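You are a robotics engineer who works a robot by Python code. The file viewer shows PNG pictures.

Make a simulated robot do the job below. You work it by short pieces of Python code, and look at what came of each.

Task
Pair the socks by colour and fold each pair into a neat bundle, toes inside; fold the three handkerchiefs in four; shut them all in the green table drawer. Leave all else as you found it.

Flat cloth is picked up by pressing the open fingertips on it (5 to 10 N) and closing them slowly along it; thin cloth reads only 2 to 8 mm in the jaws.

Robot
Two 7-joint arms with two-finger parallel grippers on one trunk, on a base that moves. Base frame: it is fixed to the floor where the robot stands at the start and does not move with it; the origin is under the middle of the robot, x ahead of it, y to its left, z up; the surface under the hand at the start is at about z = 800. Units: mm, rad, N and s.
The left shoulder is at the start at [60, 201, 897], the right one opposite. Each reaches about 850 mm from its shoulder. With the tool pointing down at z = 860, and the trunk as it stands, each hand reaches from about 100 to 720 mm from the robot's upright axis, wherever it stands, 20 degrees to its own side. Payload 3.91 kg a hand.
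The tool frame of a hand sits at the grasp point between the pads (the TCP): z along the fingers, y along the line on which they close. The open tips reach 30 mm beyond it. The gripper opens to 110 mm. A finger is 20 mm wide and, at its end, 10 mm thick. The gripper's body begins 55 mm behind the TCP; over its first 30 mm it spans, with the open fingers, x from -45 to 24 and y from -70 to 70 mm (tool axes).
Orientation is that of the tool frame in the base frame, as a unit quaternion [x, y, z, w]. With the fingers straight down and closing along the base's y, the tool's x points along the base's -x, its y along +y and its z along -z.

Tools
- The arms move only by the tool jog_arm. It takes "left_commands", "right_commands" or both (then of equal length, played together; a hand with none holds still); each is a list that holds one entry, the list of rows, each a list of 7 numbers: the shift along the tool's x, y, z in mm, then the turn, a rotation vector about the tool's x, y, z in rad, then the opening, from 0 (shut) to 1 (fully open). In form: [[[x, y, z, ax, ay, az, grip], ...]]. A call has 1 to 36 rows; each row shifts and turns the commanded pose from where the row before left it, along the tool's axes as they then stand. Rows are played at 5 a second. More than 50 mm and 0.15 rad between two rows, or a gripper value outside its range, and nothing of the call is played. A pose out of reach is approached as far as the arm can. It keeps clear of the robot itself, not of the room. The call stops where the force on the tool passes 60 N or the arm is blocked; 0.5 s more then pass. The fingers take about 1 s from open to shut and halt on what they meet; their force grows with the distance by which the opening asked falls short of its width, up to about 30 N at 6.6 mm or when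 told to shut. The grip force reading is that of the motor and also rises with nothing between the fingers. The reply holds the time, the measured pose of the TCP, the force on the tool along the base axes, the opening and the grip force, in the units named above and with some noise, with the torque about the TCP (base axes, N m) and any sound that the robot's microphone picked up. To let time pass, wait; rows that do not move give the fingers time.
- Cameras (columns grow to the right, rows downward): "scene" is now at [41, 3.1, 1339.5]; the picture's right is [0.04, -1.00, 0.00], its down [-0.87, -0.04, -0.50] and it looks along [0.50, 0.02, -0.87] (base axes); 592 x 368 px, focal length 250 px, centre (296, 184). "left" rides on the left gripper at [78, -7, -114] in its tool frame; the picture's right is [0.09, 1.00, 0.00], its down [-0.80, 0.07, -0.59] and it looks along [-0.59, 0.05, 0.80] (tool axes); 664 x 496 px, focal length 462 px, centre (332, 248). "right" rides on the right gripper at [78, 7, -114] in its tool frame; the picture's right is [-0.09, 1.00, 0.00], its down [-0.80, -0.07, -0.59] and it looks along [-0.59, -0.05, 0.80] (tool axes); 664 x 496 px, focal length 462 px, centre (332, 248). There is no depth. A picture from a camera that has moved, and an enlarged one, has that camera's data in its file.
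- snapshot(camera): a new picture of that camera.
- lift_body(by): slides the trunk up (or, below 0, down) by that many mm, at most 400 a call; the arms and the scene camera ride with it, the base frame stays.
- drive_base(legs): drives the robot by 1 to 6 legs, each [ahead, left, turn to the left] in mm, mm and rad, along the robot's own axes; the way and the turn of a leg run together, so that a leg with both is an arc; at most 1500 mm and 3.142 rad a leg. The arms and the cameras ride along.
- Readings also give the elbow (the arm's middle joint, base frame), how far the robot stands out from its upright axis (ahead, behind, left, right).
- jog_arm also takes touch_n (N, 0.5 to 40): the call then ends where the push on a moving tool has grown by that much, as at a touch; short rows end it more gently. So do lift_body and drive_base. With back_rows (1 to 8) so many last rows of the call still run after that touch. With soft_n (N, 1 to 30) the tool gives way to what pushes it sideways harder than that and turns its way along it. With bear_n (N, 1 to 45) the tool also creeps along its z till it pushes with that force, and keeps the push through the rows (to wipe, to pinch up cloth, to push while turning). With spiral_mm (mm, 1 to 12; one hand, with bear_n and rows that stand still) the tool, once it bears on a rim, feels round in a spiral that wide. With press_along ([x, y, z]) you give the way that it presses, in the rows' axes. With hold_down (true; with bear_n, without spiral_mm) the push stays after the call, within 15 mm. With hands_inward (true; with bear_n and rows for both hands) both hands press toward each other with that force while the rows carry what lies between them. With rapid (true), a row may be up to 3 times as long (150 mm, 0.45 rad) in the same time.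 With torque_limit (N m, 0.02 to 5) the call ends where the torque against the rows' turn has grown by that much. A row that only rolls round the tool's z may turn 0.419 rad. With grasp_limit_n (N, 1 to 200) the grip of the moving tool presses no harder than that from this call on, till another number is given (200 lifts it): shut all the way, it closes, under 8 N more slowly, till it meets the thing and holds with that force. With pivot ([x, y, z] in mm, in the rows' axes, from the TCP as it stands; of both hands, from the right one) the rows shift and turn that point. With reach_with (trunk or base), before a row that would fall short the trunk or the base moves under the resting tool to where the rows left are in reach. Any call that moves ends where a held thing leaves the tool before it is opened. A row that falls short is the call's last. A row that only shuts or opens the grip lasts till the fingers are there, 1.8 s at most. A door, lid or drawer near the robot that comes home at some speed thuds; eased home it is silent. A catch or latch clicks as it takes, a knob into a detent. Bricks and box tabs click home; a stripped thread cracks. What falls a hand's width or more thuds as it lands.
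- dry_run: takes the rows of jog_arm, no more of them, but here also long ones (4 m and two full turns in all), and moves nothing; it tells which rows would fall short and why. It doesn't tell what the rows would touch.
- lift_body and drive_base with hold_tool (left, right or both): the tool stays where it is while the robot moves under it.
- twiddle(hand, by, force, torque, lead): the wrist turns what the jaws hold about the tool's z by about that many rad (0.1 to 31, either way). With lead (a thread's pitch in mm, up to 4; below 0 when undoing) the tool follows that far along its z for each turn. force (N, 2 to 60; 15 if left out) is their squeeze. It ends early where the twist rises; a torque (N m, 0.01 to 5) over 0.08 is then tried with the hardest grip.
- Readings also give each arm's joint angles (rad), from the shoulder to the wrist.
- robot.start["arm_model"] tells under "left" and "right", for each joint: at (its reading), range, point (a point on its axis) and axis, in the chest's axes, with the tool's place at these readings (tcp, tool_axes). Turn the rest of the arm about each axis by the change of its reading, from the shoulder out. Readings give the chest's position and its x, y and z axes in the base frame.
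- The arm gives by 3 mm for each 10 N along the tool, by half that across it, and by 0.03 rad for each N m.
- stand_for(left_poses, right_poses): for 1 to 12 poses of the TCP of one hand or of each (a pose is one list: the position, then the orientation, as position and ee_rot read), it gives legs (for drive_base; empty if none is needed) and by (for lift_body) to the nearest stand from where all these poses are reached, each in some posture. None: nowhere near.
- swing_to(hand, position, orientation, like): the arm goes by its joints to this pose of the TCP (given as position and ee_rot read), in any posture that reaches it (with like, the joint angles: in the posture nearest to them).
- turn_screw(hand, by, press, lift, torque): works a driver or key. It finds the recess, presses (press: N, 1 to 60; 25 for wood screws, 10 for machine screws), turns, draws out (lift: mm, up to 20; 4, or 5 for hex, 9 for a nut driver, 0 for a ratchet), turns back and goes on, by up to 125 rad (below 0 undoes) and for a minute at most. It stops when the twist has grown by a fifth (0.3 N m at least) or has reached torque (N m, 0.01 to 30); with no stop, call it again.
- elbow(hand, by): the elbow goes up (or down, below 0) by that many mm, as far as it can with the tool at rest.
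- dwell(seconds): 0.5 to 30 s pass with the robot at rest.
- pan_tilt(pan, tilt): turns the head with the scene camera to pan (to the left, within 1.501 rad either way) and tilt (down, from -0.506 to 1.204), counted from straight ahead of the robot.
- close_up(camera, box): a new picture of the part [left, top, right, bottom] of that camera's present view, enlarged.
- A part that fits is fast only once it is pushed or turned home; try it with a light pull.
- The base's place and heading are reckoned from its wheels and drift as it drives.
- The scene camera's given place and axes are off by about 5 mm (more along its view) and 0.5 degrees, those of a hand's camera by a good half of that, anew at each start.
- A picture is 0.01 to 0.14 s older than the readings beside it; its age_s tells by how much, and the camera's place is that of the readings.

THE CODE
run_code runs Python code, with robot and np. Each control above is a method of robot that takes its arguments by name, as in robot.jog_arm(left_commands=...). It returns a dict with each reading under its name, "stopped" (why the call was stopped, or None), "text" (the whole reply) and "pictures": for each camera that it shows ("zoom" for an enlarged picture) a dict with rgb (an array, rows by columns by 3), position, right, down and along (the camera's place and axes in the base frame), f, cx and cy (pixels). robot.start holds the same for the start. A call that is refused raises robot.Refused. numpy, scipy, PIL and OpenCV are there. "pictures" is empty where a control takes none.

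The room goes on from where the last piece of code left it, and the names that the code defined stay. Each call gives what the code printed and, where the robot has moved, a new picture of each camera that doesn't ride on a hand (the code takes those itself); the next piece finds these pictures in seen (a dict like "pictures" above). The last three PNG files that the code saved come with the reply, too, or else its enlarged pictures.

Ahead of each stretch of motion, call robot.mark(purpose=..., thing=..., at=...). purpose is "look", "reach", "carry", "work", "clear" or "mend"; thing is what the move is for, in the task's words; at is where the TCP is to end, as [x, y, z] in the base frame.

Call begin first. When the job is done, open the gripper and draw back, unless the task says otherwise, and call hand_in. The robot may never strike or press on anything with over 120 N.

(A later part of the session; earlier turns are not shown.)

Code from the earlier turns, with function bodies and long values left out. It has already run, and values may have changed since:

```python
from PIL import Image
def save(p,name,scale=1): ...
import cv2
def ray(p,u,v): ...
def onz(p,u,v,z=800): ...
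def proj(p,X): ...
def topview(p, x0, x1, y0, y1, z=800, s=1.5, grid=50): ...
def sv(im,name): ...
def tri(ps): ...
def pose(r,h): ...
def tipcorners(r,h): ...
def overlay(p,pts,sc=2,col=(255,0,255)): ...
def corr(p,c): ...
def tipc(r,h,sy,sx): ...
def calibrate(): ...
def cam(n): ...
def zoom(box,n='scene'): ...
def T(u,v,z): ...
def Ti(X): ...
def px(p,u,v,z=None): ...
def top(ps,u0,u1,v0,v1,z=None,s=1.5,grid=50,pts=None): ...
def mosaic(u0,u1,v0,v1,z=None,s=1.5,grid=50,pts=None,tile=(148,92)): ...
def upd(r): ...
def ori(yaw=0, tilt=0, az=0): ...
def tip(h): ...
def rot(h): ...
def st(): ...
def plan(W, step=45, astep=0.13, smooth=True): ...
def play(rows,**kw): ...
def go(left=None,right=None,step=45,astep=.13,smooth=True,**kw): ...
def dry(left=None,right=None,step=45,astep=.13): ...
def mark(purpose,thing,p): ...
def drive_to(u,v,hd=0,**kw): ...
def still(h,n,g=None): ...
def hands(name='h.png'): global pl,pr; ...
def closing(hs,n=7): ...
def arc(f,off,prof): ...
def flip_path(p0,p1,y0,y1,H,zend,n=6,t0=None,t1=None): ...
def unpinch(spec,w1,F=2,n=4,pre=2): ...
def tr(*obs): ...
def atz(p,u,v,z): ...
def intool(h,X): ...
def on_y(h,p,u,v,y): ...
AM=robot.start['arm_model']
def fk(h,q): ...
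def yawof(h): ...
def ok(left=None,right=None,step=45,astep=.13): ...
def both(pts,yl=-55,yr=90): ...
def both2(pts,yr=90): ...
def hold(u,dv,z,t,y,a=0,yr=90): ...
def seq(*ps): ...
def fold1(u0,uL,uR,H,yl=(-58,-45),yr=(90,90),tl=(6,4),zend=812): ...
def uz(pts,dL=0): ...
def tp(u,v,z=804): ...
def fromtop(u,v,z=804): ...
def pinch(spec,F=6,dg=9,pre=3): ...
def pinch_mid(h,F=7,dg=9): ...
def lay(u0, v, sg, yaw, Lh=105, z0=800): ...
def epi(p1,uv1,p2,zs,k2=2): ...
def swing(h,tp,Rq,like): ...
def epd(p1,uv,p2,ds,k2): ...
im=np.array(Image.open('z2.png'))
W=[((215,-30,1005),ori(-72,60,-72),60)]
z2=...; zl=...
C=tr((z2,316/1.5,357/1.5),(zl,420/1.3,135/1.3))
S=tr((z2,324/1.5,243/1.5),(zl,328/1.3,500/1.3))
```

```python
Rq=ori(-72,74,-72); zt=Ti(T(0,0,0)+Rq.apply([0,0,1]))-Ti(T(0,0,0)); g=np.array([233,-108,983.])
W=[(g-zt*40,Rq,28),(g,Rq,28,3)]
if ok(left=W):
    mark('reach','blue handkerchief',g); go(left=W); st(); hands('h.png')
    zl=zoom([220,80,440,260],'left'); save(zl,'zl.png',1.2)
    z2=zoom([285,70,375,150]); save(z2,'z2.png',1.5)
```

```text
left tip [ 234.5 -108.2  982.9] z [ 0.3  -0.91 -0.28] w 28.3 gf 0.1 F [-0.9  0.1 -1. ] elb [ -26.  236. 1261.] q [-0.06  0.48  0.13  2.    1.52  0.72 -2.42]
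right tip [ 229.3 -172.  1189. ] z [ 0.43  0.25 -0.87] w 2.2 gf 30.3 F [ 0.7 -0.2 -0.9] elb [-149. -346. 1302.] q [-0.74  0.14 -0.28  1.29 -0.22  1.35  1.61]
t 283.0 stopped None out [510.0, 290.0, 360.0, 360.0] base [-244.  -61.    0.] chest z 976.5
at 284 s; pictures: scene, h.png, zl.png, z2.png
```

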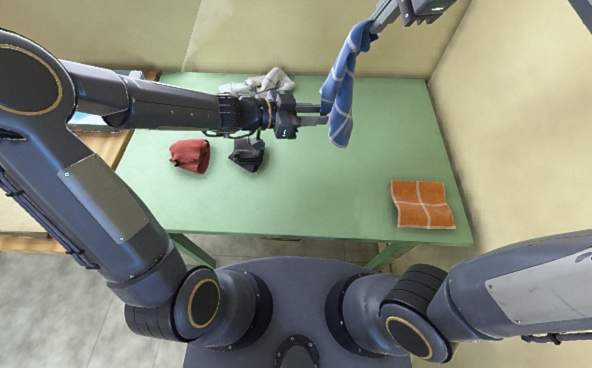

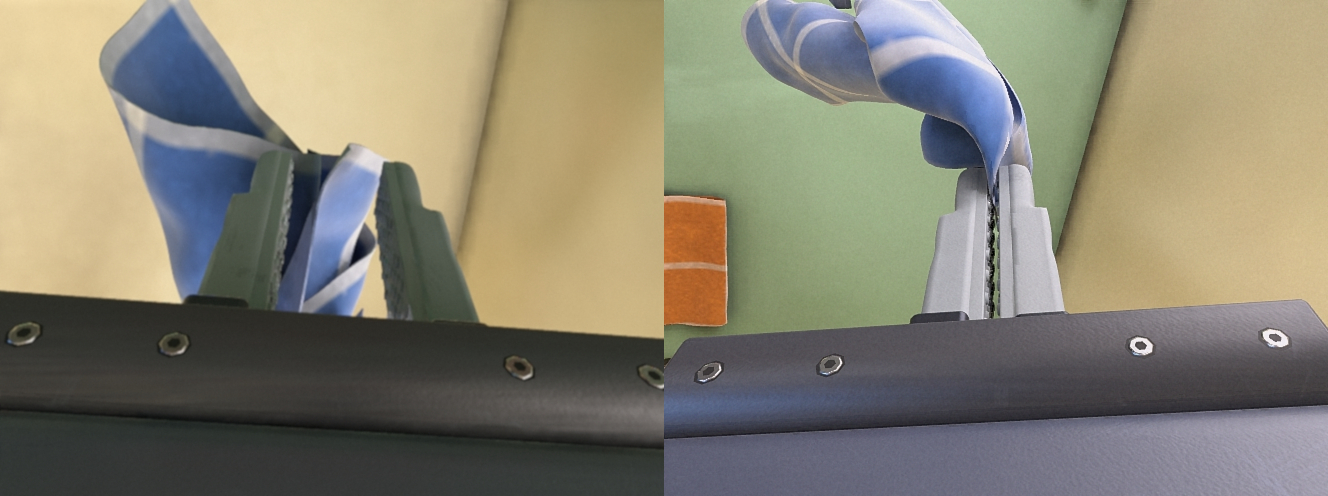

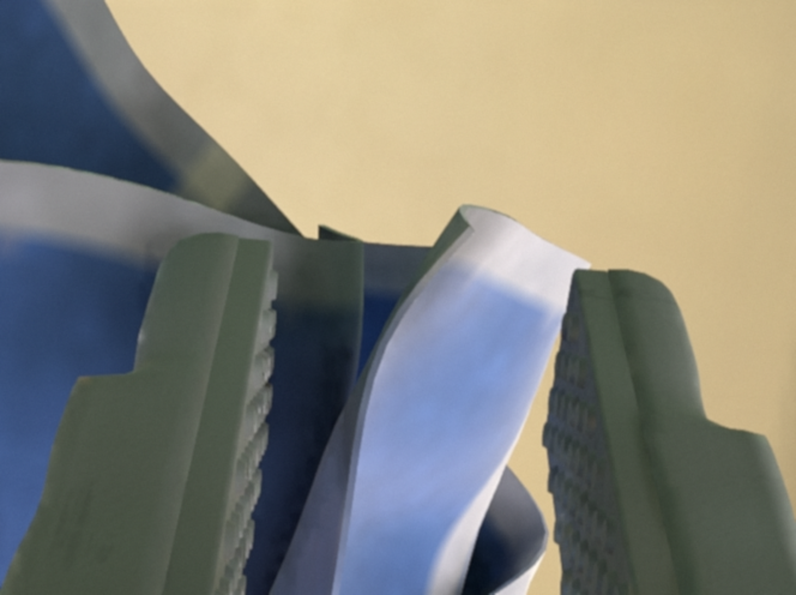

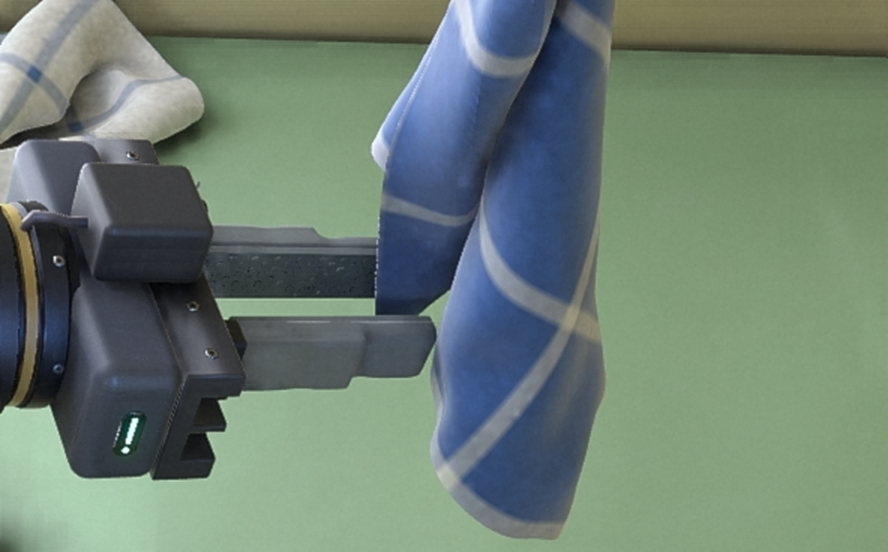

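```python
go(left=[(None,None,14,2),(None,None,0,2),(None,None,0,1)]); st(); hands('h.png')
z2=zoom([285,70,375,150]); save(z2,'z2.png',1.5)
```

```text
left tip [ 234.6 -108.3  983.3] z [ 0.31 -0.91 -0.27] w 1.7 gf 30.0 F [-0.8  0.1 -0.9] elb [ -26.  236. 1261.] q [-0.06  0.48  0.13  2.    1.52  0.72 -2.42]
right tip [ 229.4 -172.  1189. ] z [ 0.43  0.25 -0.87] w 2.2 gf 29.9 F [ 0.7 -0.2 -0.9] elb [-149. -346. 1302.] q [-0.74  0.14 -0.28  1.29 -0.22  1.35  1.61]
t 285.6 stopped None out [510.0, 290.0, 360.0, 360.0] base [-244.  -61.    0.] chest z 976.5
at 286 s; pictures: scene, h.png, z2.png
```

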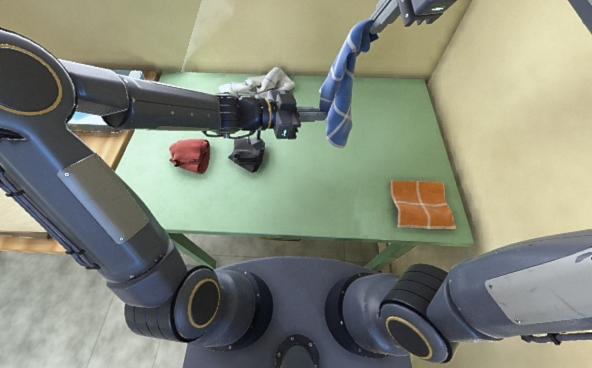

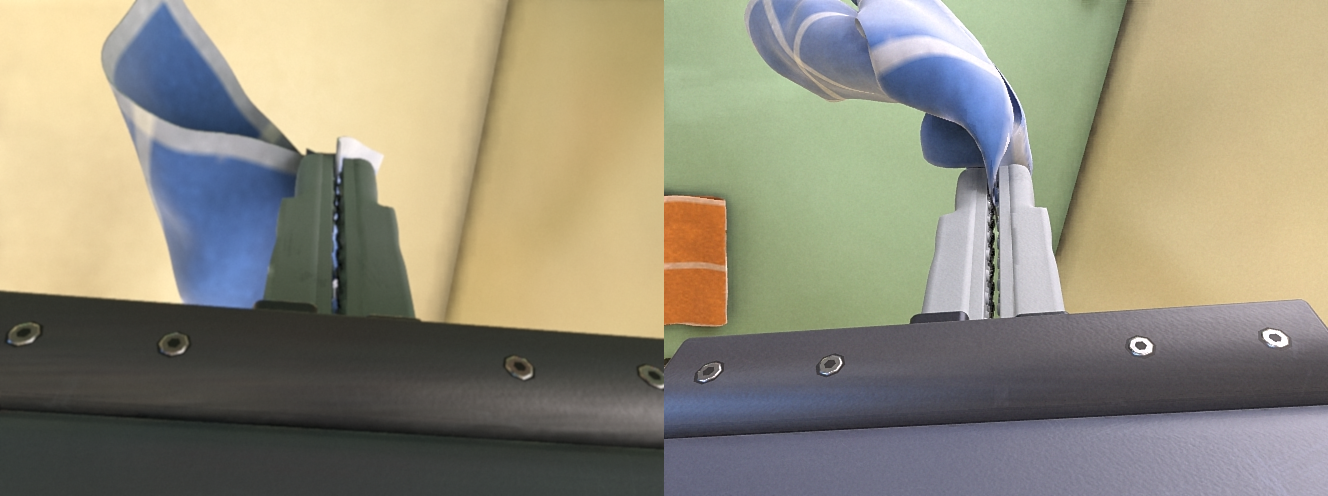

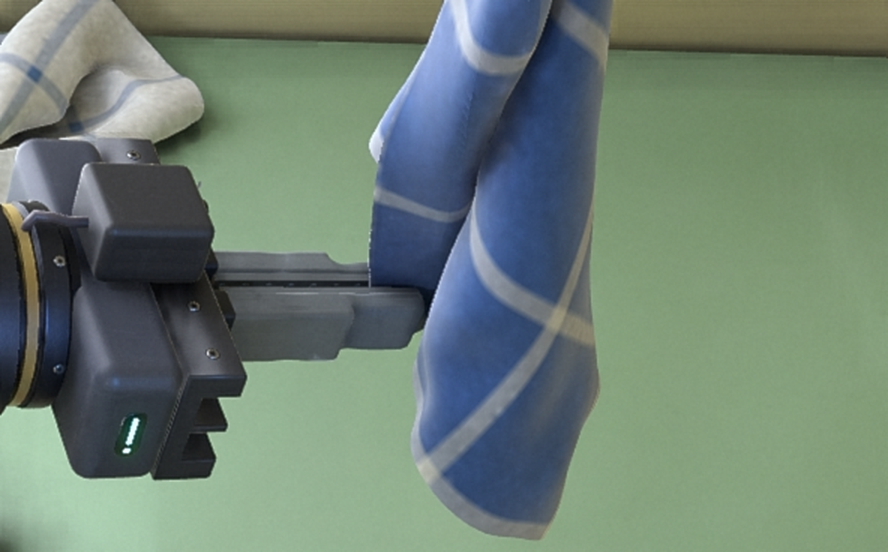

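```python
L=[((262,-45,1040),ori(-80,42,-62),None),((300,-2,1100),ori(-90,20,0),None)]
Rr=[((262,-205,1150),ori(-80,25,15),None),((300,-222,1100),ori(-90,20,0),None)]
if ok(left=L,right=Rr):
    mark('work','blue handkerchief',L[-1][0]); go(left=L,right=Rr); st(); hands('h.png')
    z2=zoom([240,10,420,150]); save(z2,'z2.png',1.5)
```

```text
left tip [ 3.0070e+02 -7.0000e-01  1.0987e+03] z [ 0.34 -0.   -0.94] w 1.7 gf 29.7 F [-0.1 -0.3 -0.1] elb [ -63.  132. 1292.] q [-0.78  0.52 -0.37  1.14 -0.28  1.34 -1.12]
right tip [ 299.8 -221.3 1100.4] z [ 0.35  0.   -0.94] w 2.2 gf 30.0 F [ 0.2  0.  -0.4] elb [ -85. -300. 1297.] q [-0.63  0.37 -0.39  1.24 -0.29  1.31  1.83]
t 289.0 stopped None out [570.0, 290.0, 300.0, 310.0] base [-244.  -61.    0.] chest z 976.2
at 290 s; pictures: scene, h.png, z2.png
```

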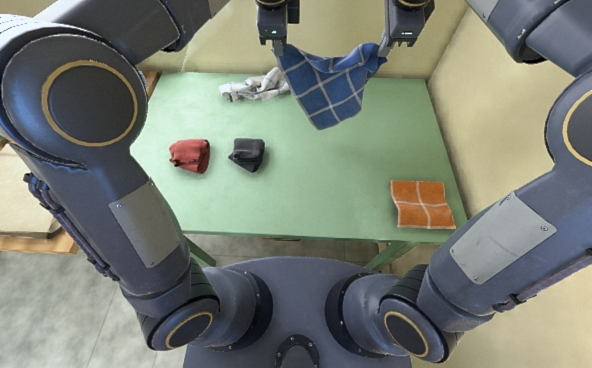

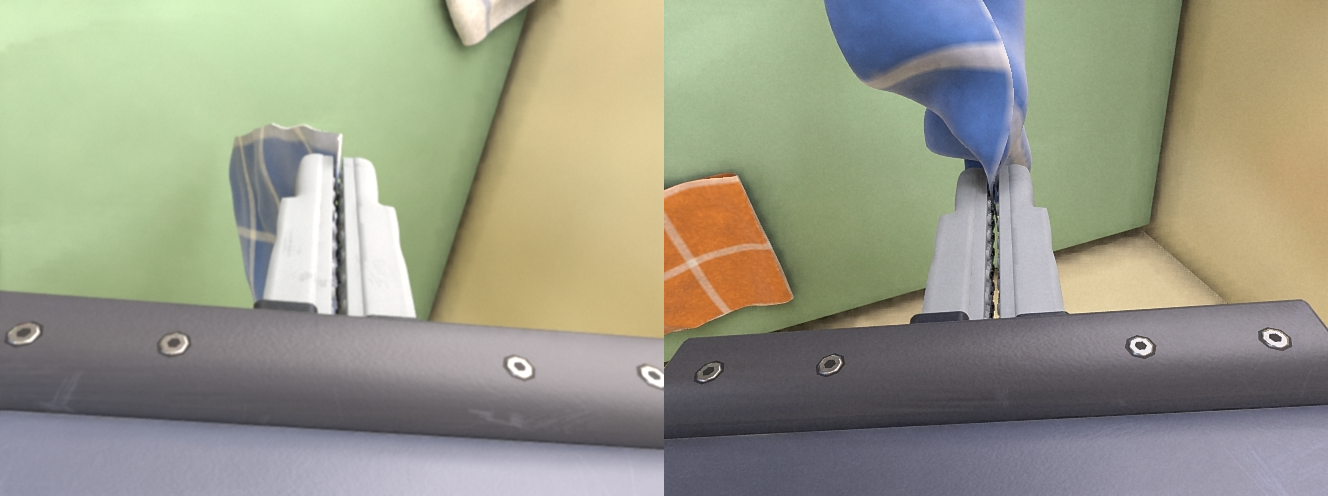

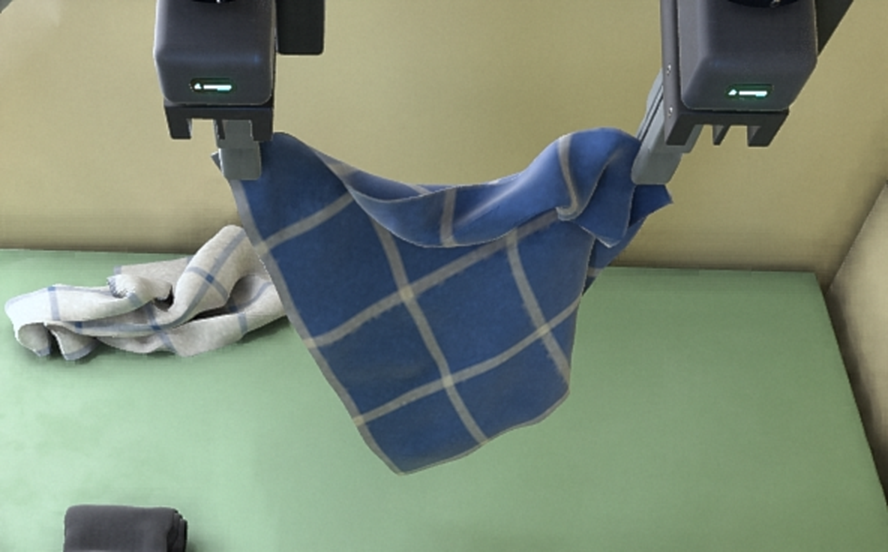

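```python
L=[((265,-15,1160),ori(-90,20,0),None),((230,-25,1212),ori(-90,22,0),None)]
Rr=[((270,-180,1020),ori(-90,38,70),None),((232,-80,968),ori(-90,70,88),None)]
if ok(left=L,right=Rr):
    mark('mend','blue handkerchief',Rr[-1][0]); go(left=L,right=Rr); st(); hands('h.png')
    z2=zoom([240,0,420,170]); save(z2,'z2.png',1.5)
```

```text
left tip [ 230.1  -25.9 1211.2] z [ 0.37  0.   -0.93] w 1.7 gf 30.4 F [-0.2 -1.  -3.4] elb [ -96.  132. 1303.] q [-0.96  0.46 -0.34  0.92 -0.35  1.67 -1.04]
right tip [232.6 -79.2 969.5] z [ 0.04  0.94 -0.33] w 2.2 gf 30.2 F [-0.8 -1.3  0.6] elb [ -10. -360. 1249.] q [ 0.    0.54 -0.03  1.77  1.04  1.13  0.91]
t 292.6 stopped None out [530.0, 290.0, 300.0, 370.0] base [-244.  -61.    0.] chest z 976.2
at 293 s; pictures: scene, h.png, z2.png
```

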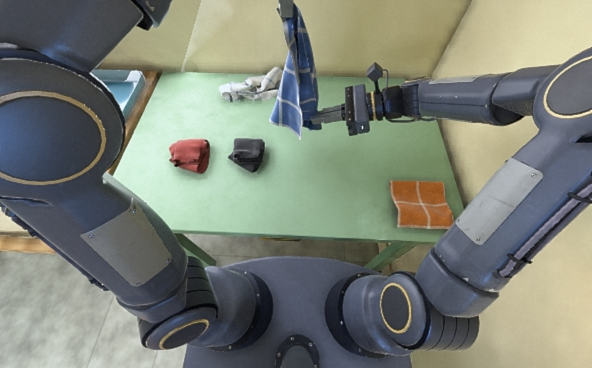

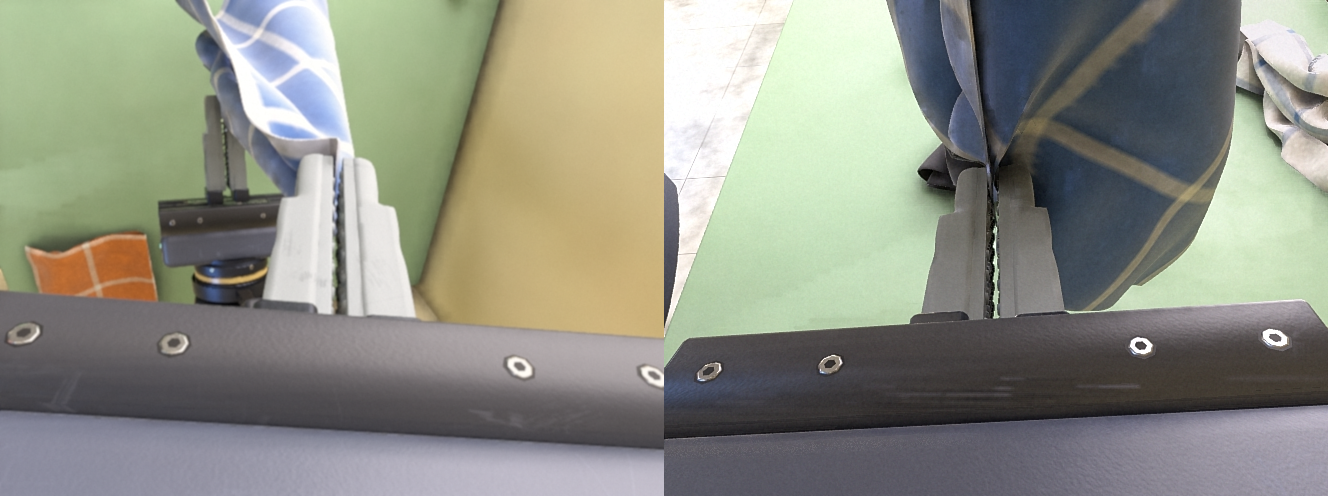

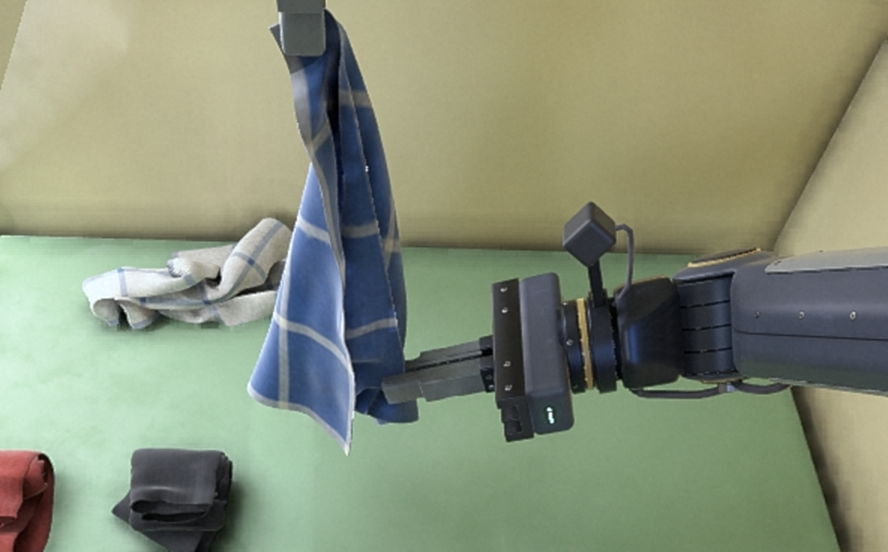

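```python
go(right=[(None,None,22,2),((231,-105,962),None,30,3)]); st(); hands('h.png')
z2=zoom([250,50,370,160]); save(z2,'z2.png',1.5)
```

```text
left tip [ 230.3  -25.8 1212.1] z [ 0.37 -0.   -0.93] w 1.7 gf 30.0 F [-0.2 -0.3 -0.2] elb [ -96.  132. 1303.] q [-0.96  0.46 -0.34  0.92 -0.35  1.67 -1.04]
right tip [ 230.8 -105.5  961. ] z [ 0.03  0.94 -0.34] w 30.1 gf 0.1 F [-0.8 -1.9 -2.3] elb [ -10. -368. 1246.] q [ 0.05  0.54 -0.06  1.76  1.01  1.18  0.88]
t 298.5 stopped None out [530.0, 290.0, 300.0, 370.0] base [-244.  -61.    0.] chest z 976.2
at 299 s; pictures: scene, h.png, z2.png
```

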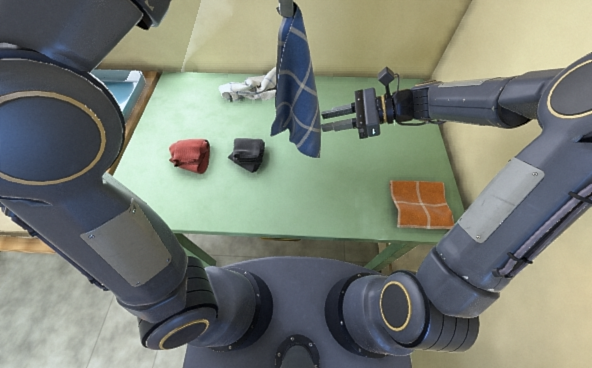

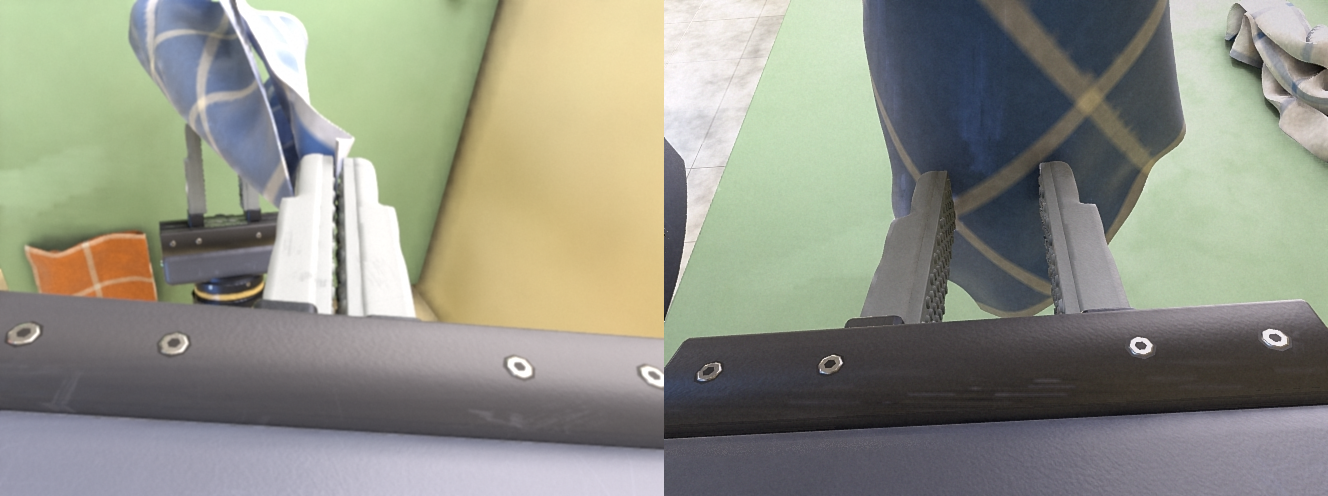

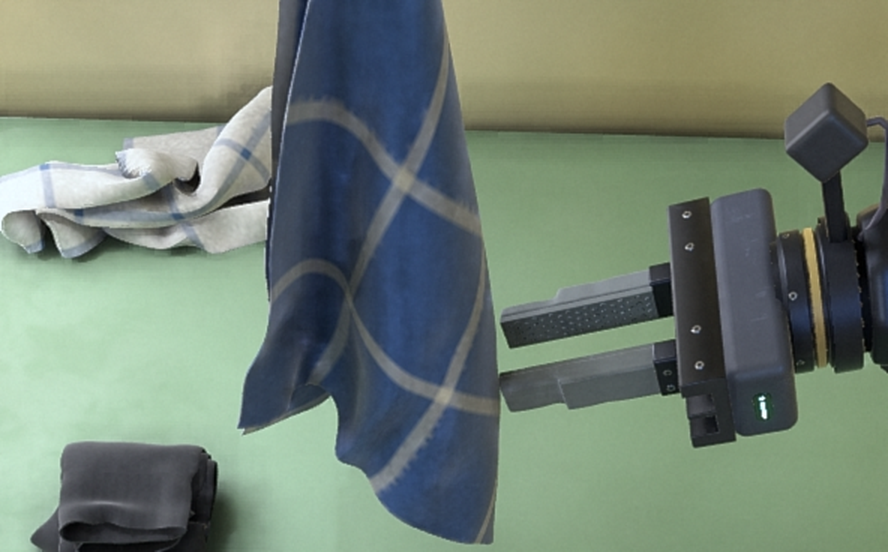

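```python
z1=zoom([262,100,312,150]); save(z1,'z1.png',1.5); z0=zoom([240,0,360,90]); save(z0,'z0.png',1.5); zl=zoom([100,0,380,220],'left'); save(zl,'zl.png',1.3)
for zz in (980,960,940,920): print(px(z2,240/1.5,432/1.5,zz).round())
```

```text
[166.  19. 980.]
[183.  23. 960.]
[200.  26. 940.]
[217.  29. 920.]
at 303 s; pictures: z1.png, z0.png, zl.png
```

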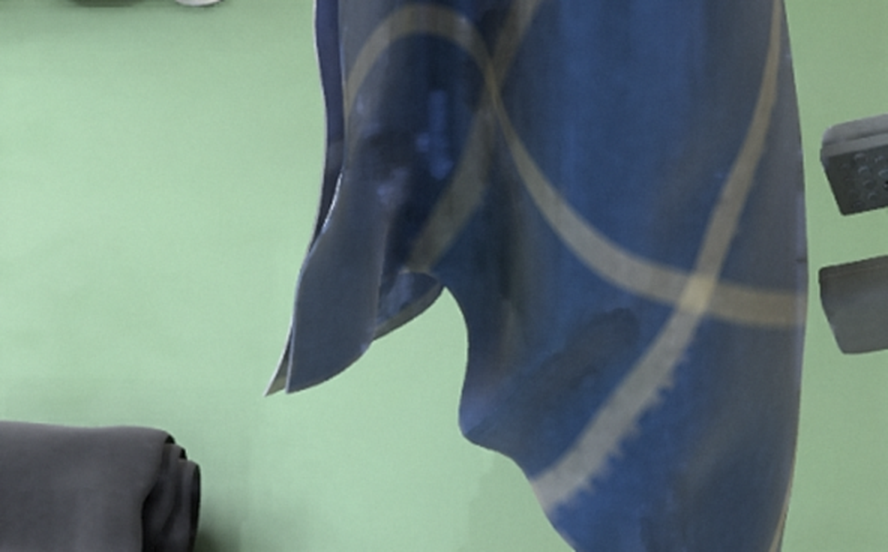

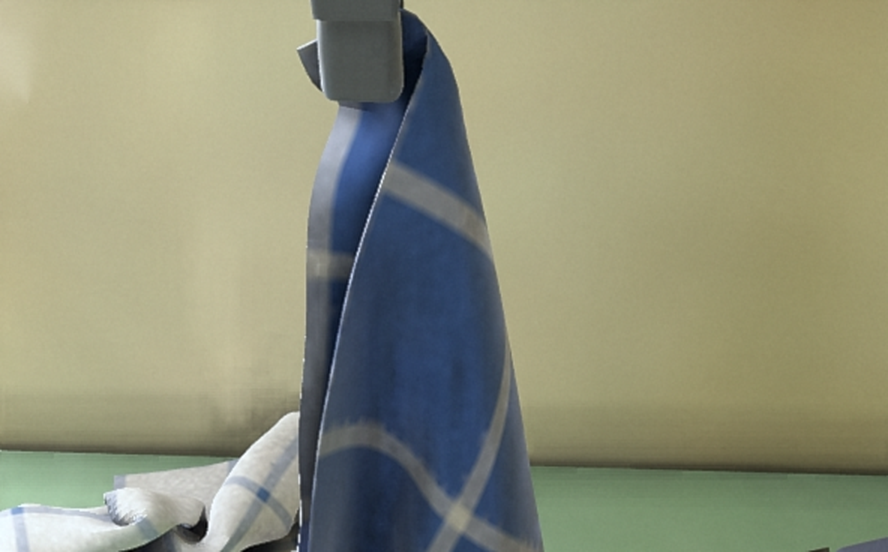

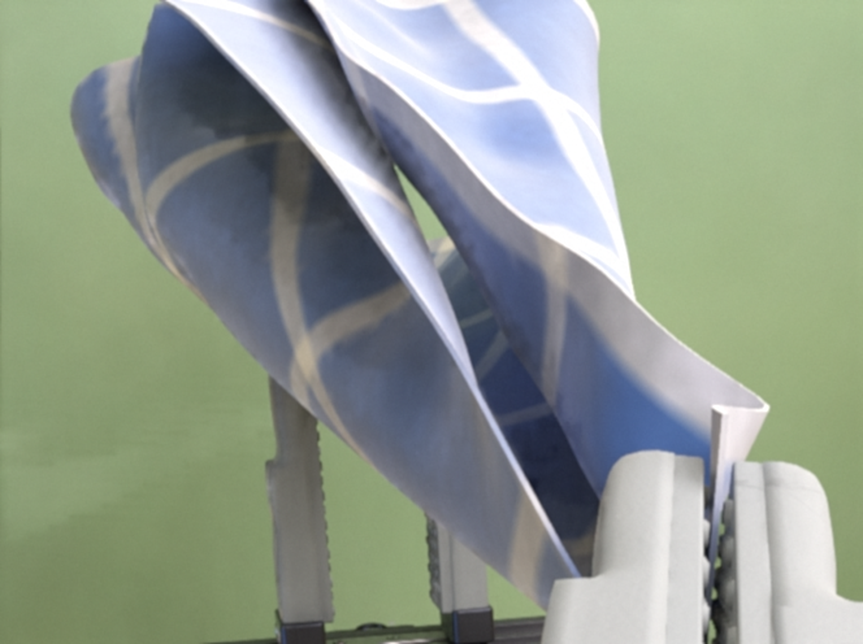

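```python
print([np.round(x,2) for x in AM['left']['range']])
for Lp,Lo in [((310,-40,1200),ori(0,28,-45)),((320,-30,1200),ori(5,32,-40)),((300,-40,1200),ori(0,25,-50))]:
    L=[((265,-30,1208),ori(-50,22,-10),None),(Lp,Lo,None)]
    Rr=[((220,-150,965),ori(-105,70,75),None),((205,-135,965),ori(-132,70,48),None)]
    print(Lp,ok(left=L,right=Rr))
```

```text
[array([-2.25,  2.25]), array([-1.47,  2.06]), array([-2.57,  2.57]), array([0.03, 2.65]), array([-2.86,  2.86]), array([-2.01,  2.01]), array([-3.,  3.])]
(310, -40, 1200) True
(320, -30, 1200) True
(300, -40, 1200) True
at 305 s; pictures: scene
```

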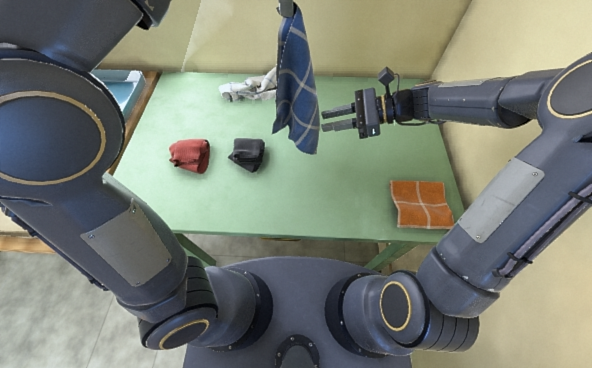

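```python
L=[((265,-30,1208),ori(-50,22,-10),None),((310,-40,1200),ori(0,28,-45),None)]
Rr=[((215,-155,965),ori(-105,70,75),None),((190,-140,960),ori(-130,70,50),40)]
if ok(left=L,right=Rr):
    mark('reach','blue handkerchief',Rr[-1][0]); go(left=L,right=Rr); st(); hands('h.png')
    z2=zoom([250,40,380,160]); save(z2,'z2.png',1.5)
```

```text
left tip [ 309.2  -39.6 1201.2] z [ 0.34 -0.34 -0.88] w 1.7 gf 29.9 F [-0.1 -0.1 -0.4] elb [ -47.  121. 1285.] q [-0.75  0.58 -0.5   0.75  0.16  1.54  0.32]
right tip [ 189.8 -139.1  960. ] z [ 0.6   0.72 -0.34] w 39.1 gf 0.0 F [ 0.2 -1.6 -2. ] elb [-130. -377. 1289.] q [ 0.06  0.16 -0.04  2.38  1.77  0.69  0.48]
t 308.4 stopped None out [560.0, 290.0, 300.0, 390.0] base [-244.  -61.    0.] chest z 976.0
at 309 s; pictures: scene, h.png, z2.png
```

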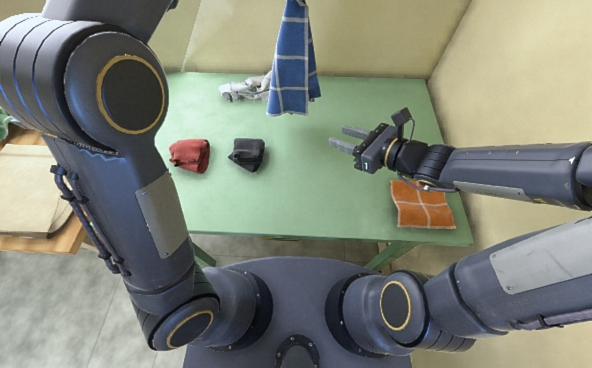

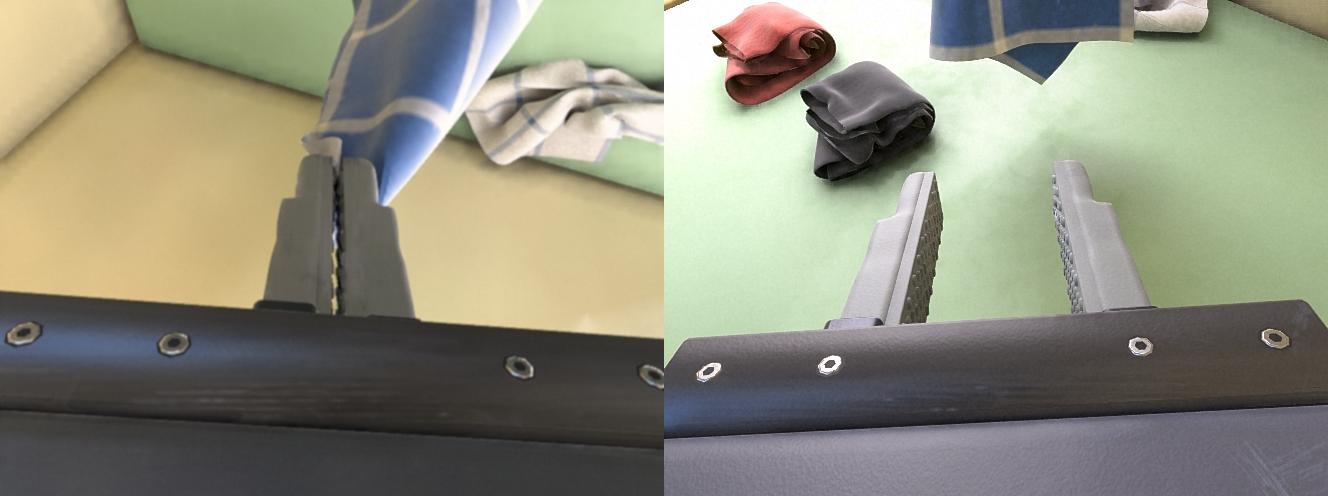

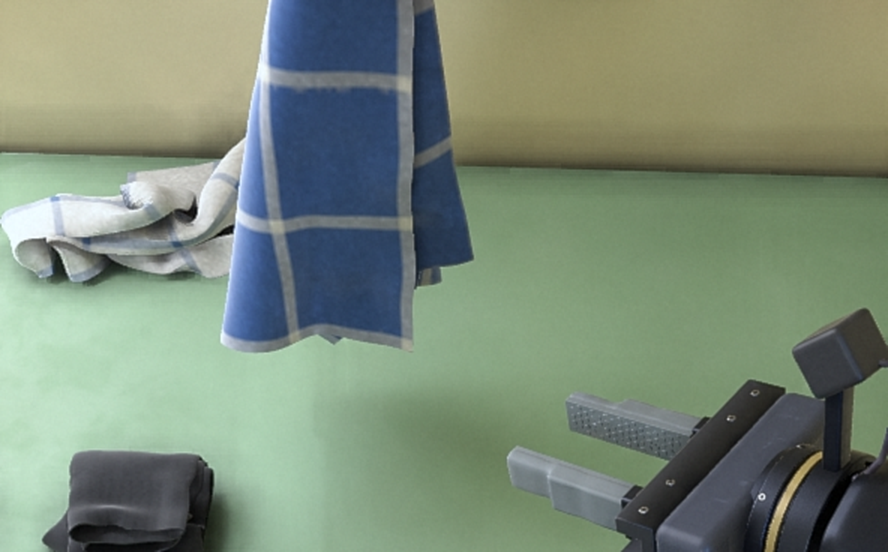

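```python
z2=zoom([270,40,350,130]); save(z2,'z2.png',1.5)
zr=zoom([240,0,560,120],'right'); save(zr,'zr.png',1.2)
print(z2['rgb'].shape)
```

```text
(368, 592, 3)
at 312 s; pictures: z2.png, zr.png
```

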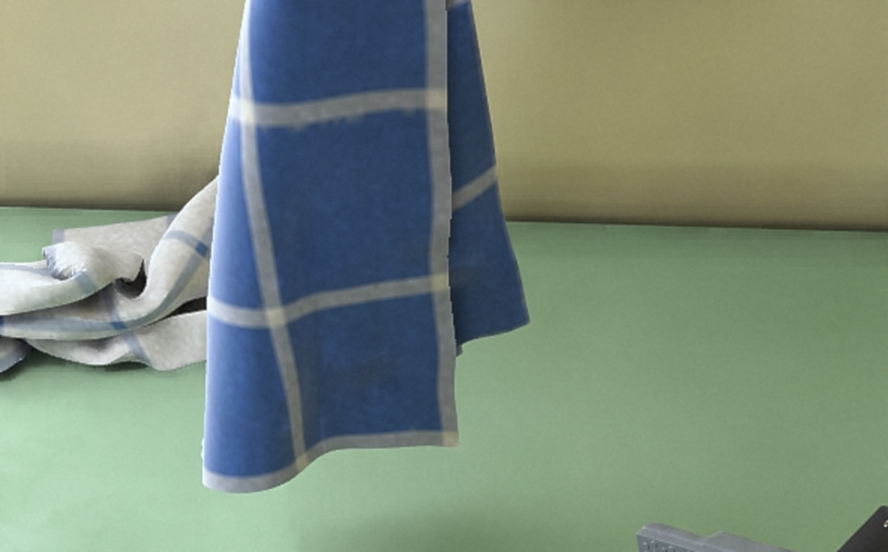

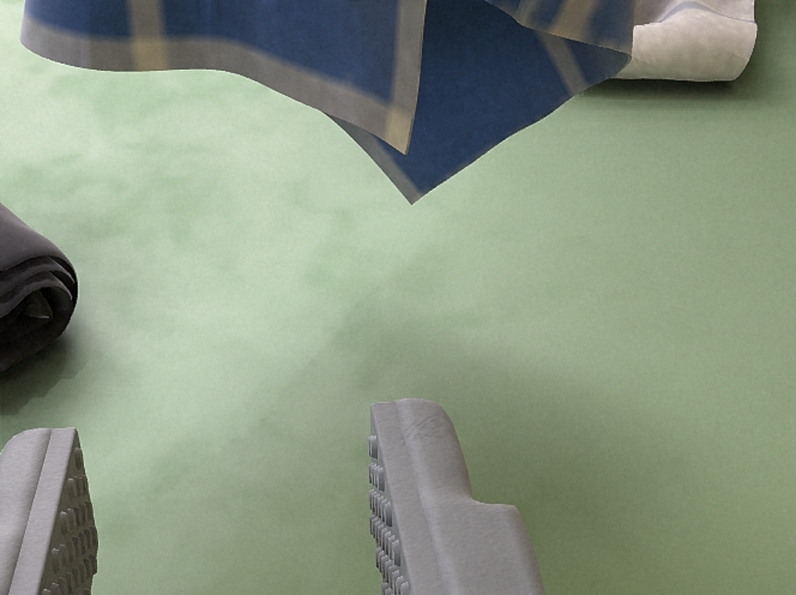

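```python
z2a=z2
z2=zoom([270,40,350,130]); save(z2,'z2.png',1.5)
zr=zoom([240,0,560,120],'right'); save(zr,'zr.png',1.2)
print(np.abs(z2['rgb'].astype(int)-z2a['rgb']).mean())
for zz in (980,960,940,920): print(px(z2,528/1.5,322/1.5,zz).round(),px(z2,457/1.5,445/1.5,zz).round())
```

```text
7.3997212225812765
[ 314. -109.  980.] [242. -79. 980.]
[ 337. -111.  960.] [263. -80. 960.]
[ 361. -114.  940.] [283. -81. 940.]
[ 385. -116.  920.] [303. -82. 920.]
at 313 s; pictures: z2.png, zr.png
```

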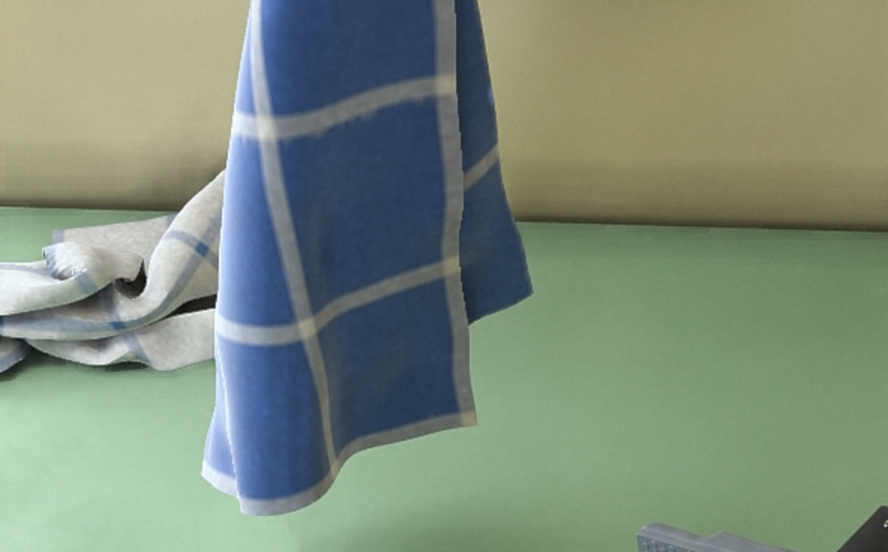

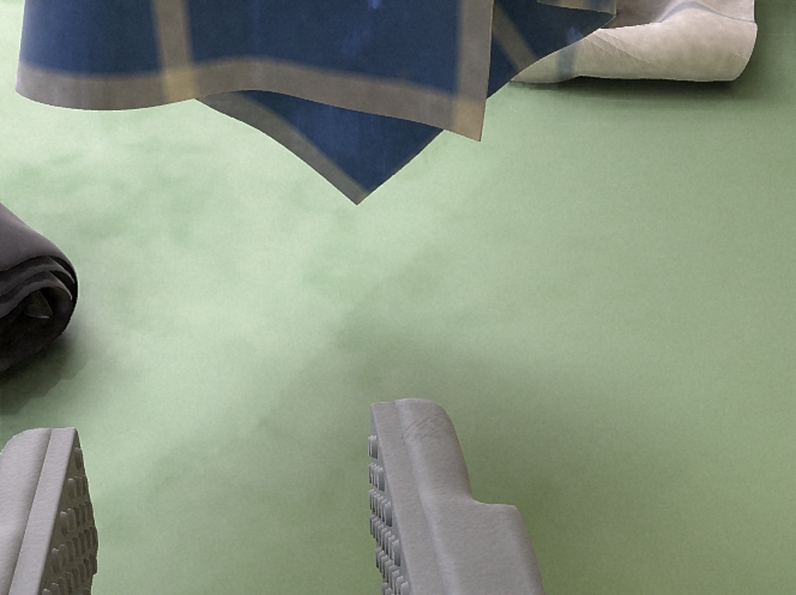

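```python
L=[((310,-40,1188),None,None),((310,-40,1172),None,None)]
Rr=[((270,-185,960),ori(-112,72,68),40),((352,-178,950),ori(-95,74,85),40)]
if ok(left=L,right=Rr):
    mark('reach','blue handkerchief',Rr[-1][0]); go(left=L,right=Rr); st(); hands('h.png')
    z2=zoom([270,50,360,140]); save(z2,'z2.png',1.5)
```

```text
left tip [ 309.3  -40.2 1172.3] z [ 0.34 -0.34 -0.88] w 1.7 gf 30.3 F [-0.1  0.  -0.3] elb [ -58.  128. 1290.] q [-0.77  0.54 -0.5   0.91  0.14  1.42  0.31]
right tip [ 351.7 -178.8  950.3] z [ 0.09  0.96 -0.28] w 39.1 gf 0.0 F [-0.9 -1.7 -2.5] elb [  61. -382. 1176.] q [ 0.18  0.83 -0.08  1.22  1.    1.42  1.05]
t 314.9 stopped None out [640.0, 290.0, 300.0, 390.0] base [-244.  -61.    0.] chest z 976.0
at 315 s; pictures: scene, h.png, z2.png
```

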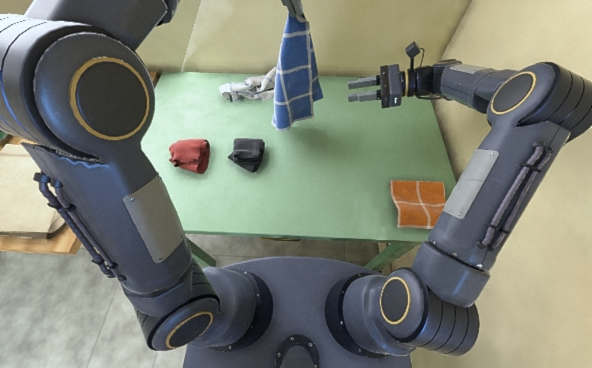

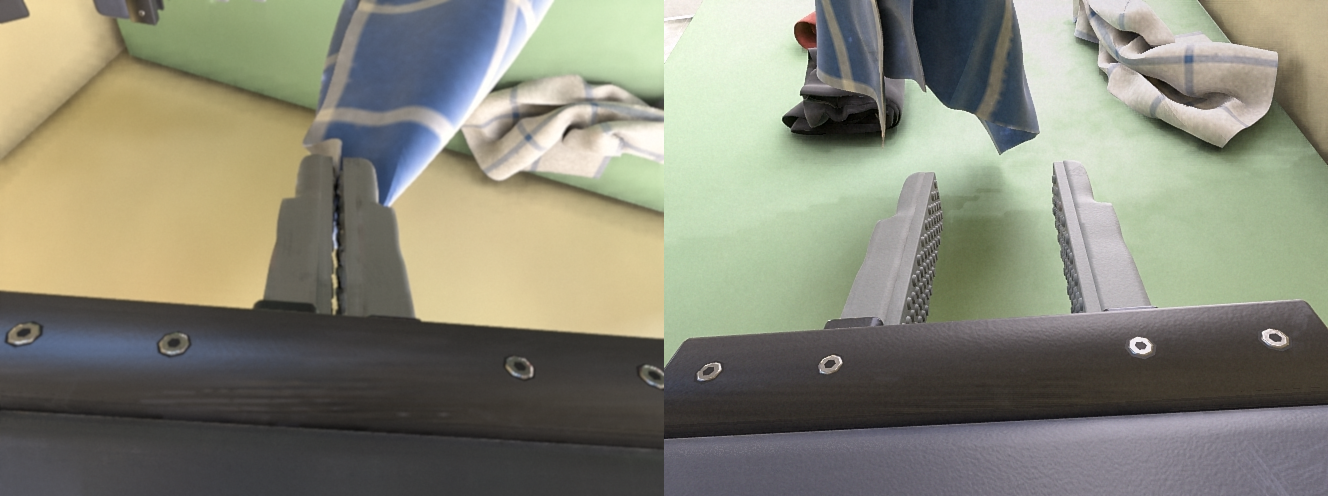

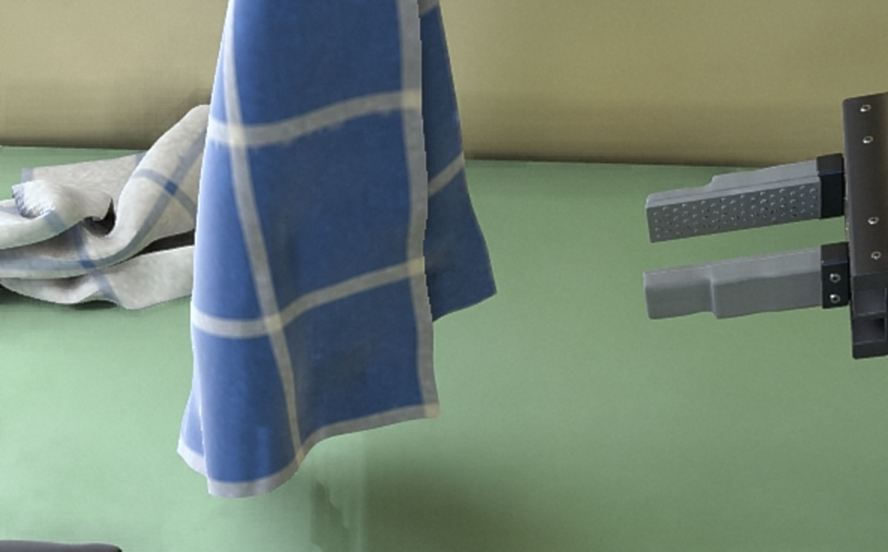

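```python
z2=zoom([270,50,360,140]); save(z2,'z2.png',1.5)
zr=zoom([140,0,400,190],'right'); save(zr,'zr.png',1.3)
```

```text
at 315 s; pictures: z2.png, zr.png
```

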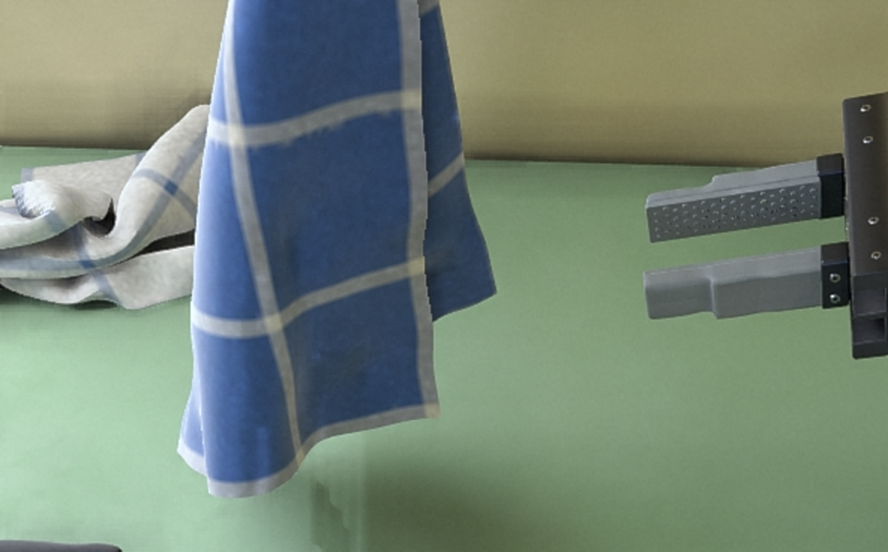

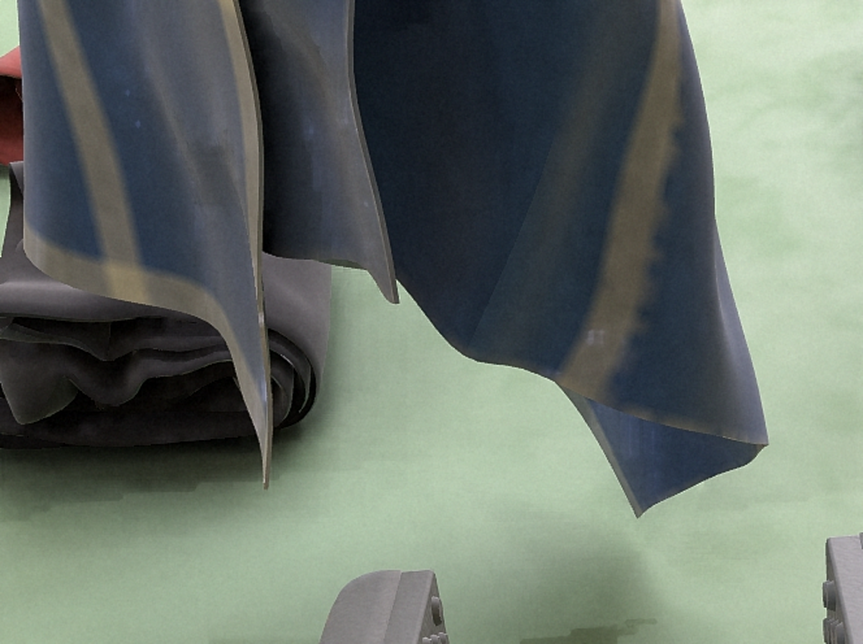

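```python
print('plain',tr((z2,495/1.5,292/1.5),(zr,397/1.3,302/1.3)))
print('striped',tr((z2,438/1.5,416/1.5),(zr,267/1.3,488/1.3)))
for uv in [(355,100),(365,268),(330,262),(270,254),(262,150)]:
    print(uv,[(tuple(map(int,a)),tuple(map(int,b))) for a,b in epd(zr,(uv[0]/1.3,uv[1]/1.3),z2,np.arange(210,330,15),1.5)])
```

```text
plain (array([ 329., -111.,  950.]), [array([0.2, 0.4]), array([ 0.7, -1.4])])
striped (array([298.6, -88.5, 904.9]), [array([0.2, 0.3]), array([ 0.6, -1.2])])
(355, 100) [((329, -106, 975), (488, 247)), ((327, -92, 968), (456, 261)), ((326, -79, 961), (424, 276)), ((324, -65, 955), (392, 289)), ((323, -52, 948), (361, 303)), ((322, -39, 942), (331, 316)), ((320, -25, 935), (301, 329)), ((319, -12, 928), (271, 342))]
(365, 268) [((326, -115, 958), (507, 283)), ((325, -102, 950), (476, 299)), ((323, -90, 942), (446, 315)), ((321, -77, 935), (416, 330)), ((320, -64, 927), (387, 346)), ((318, -52, 919), (359, 361)), ((317, -39, 911), (331, 376)), ((315, -26, 903), (303, 390))]
(330, 262) [((322, -115, 959), (507, 287)), ((320, -102, 952), (476, 304)), ((318, -89, 944), (446, 320)), ((316, -77, 936), (416, 336)), ((314, -64, 928), (387, 351)), ((312, -51, 921), (358, 367)), ((311, -38, 913), (330, 382)), ((309, -26, 905), (302, 397))]
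(270, 254) [((315, -115, 961), (507, 295)), ((313, -102, 954), (476, 312)), ((310, -89, 946), (446, 329)), ((308, -77, 939), (416, 345)), ((305, -64, 931), (386, 361)), ((303, -51, 924), (357, 377)), ((300, -38, 916), (329, 393)), ((298, -26, 909), (301, 409))]
(262, 150) [((317, -109, 972), (496, 273)), ((314, -96, 965), (463, 289)), ((312, -83, 958), (432, 304)), ((310, -69, 951), (401, 320)), ((307, -56, 944), (370, 335)), ((305, -43, 938), (340, 350)), ((303, -30, 931), (310, 365)), ((300, -17, 924), (280, 379))]
at 315 s; pictures: none, as the robot has not moved
```

```python
def tdir(Rq,a): return Ti(T(0,0,0)+Rq.apply(a))-Ti(T(0,0,0))
Rq=ori(-82,70,98); g=np.array([326.5,-95.5,956]); zt=tdir(Rq,[0,0,1])
W=[(g-zt*38,Rq,24),(g,Rq,24,3)]
if ok(right=W):
    mark('reach','blue handkerchief',g); go(right=W); st(); hands('h.png')
    zr=zoom([220,60,440,250],'right'); save(zr,'zr.png',1.2)
    z2=zoom([290,70,360,130]); save(z2,'z2.png',1.5)
```

```text
left tip [ 309.8  -39.9 1172.1] z [ 0.34 -0.34 -0.88] w 1.7 gf 29.9 F [-0.2  0.  -0.4] elb [ -58.  128. 1291.] q [-0.77  0.54 -0.5   0.91  0.14  1.42  0.31]
right tip [327.2 -95.2 956.1] z [-0.13  0.93 -0.34] w 24.1 gf 0.1 F [-1.  -1.9 -2.4] elb [  77. -336. 1178.] q [ 0.01  0.88 -0.08  1.16  0.92  1.47  1.11]
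t 316.8 stopped None out [660.0, 290.0, 300.0, 340.0] base [-244.  -61.    0.] chest z 976.6
at 317 s; pictures: scene, h.png, zr.png, z2.png
```

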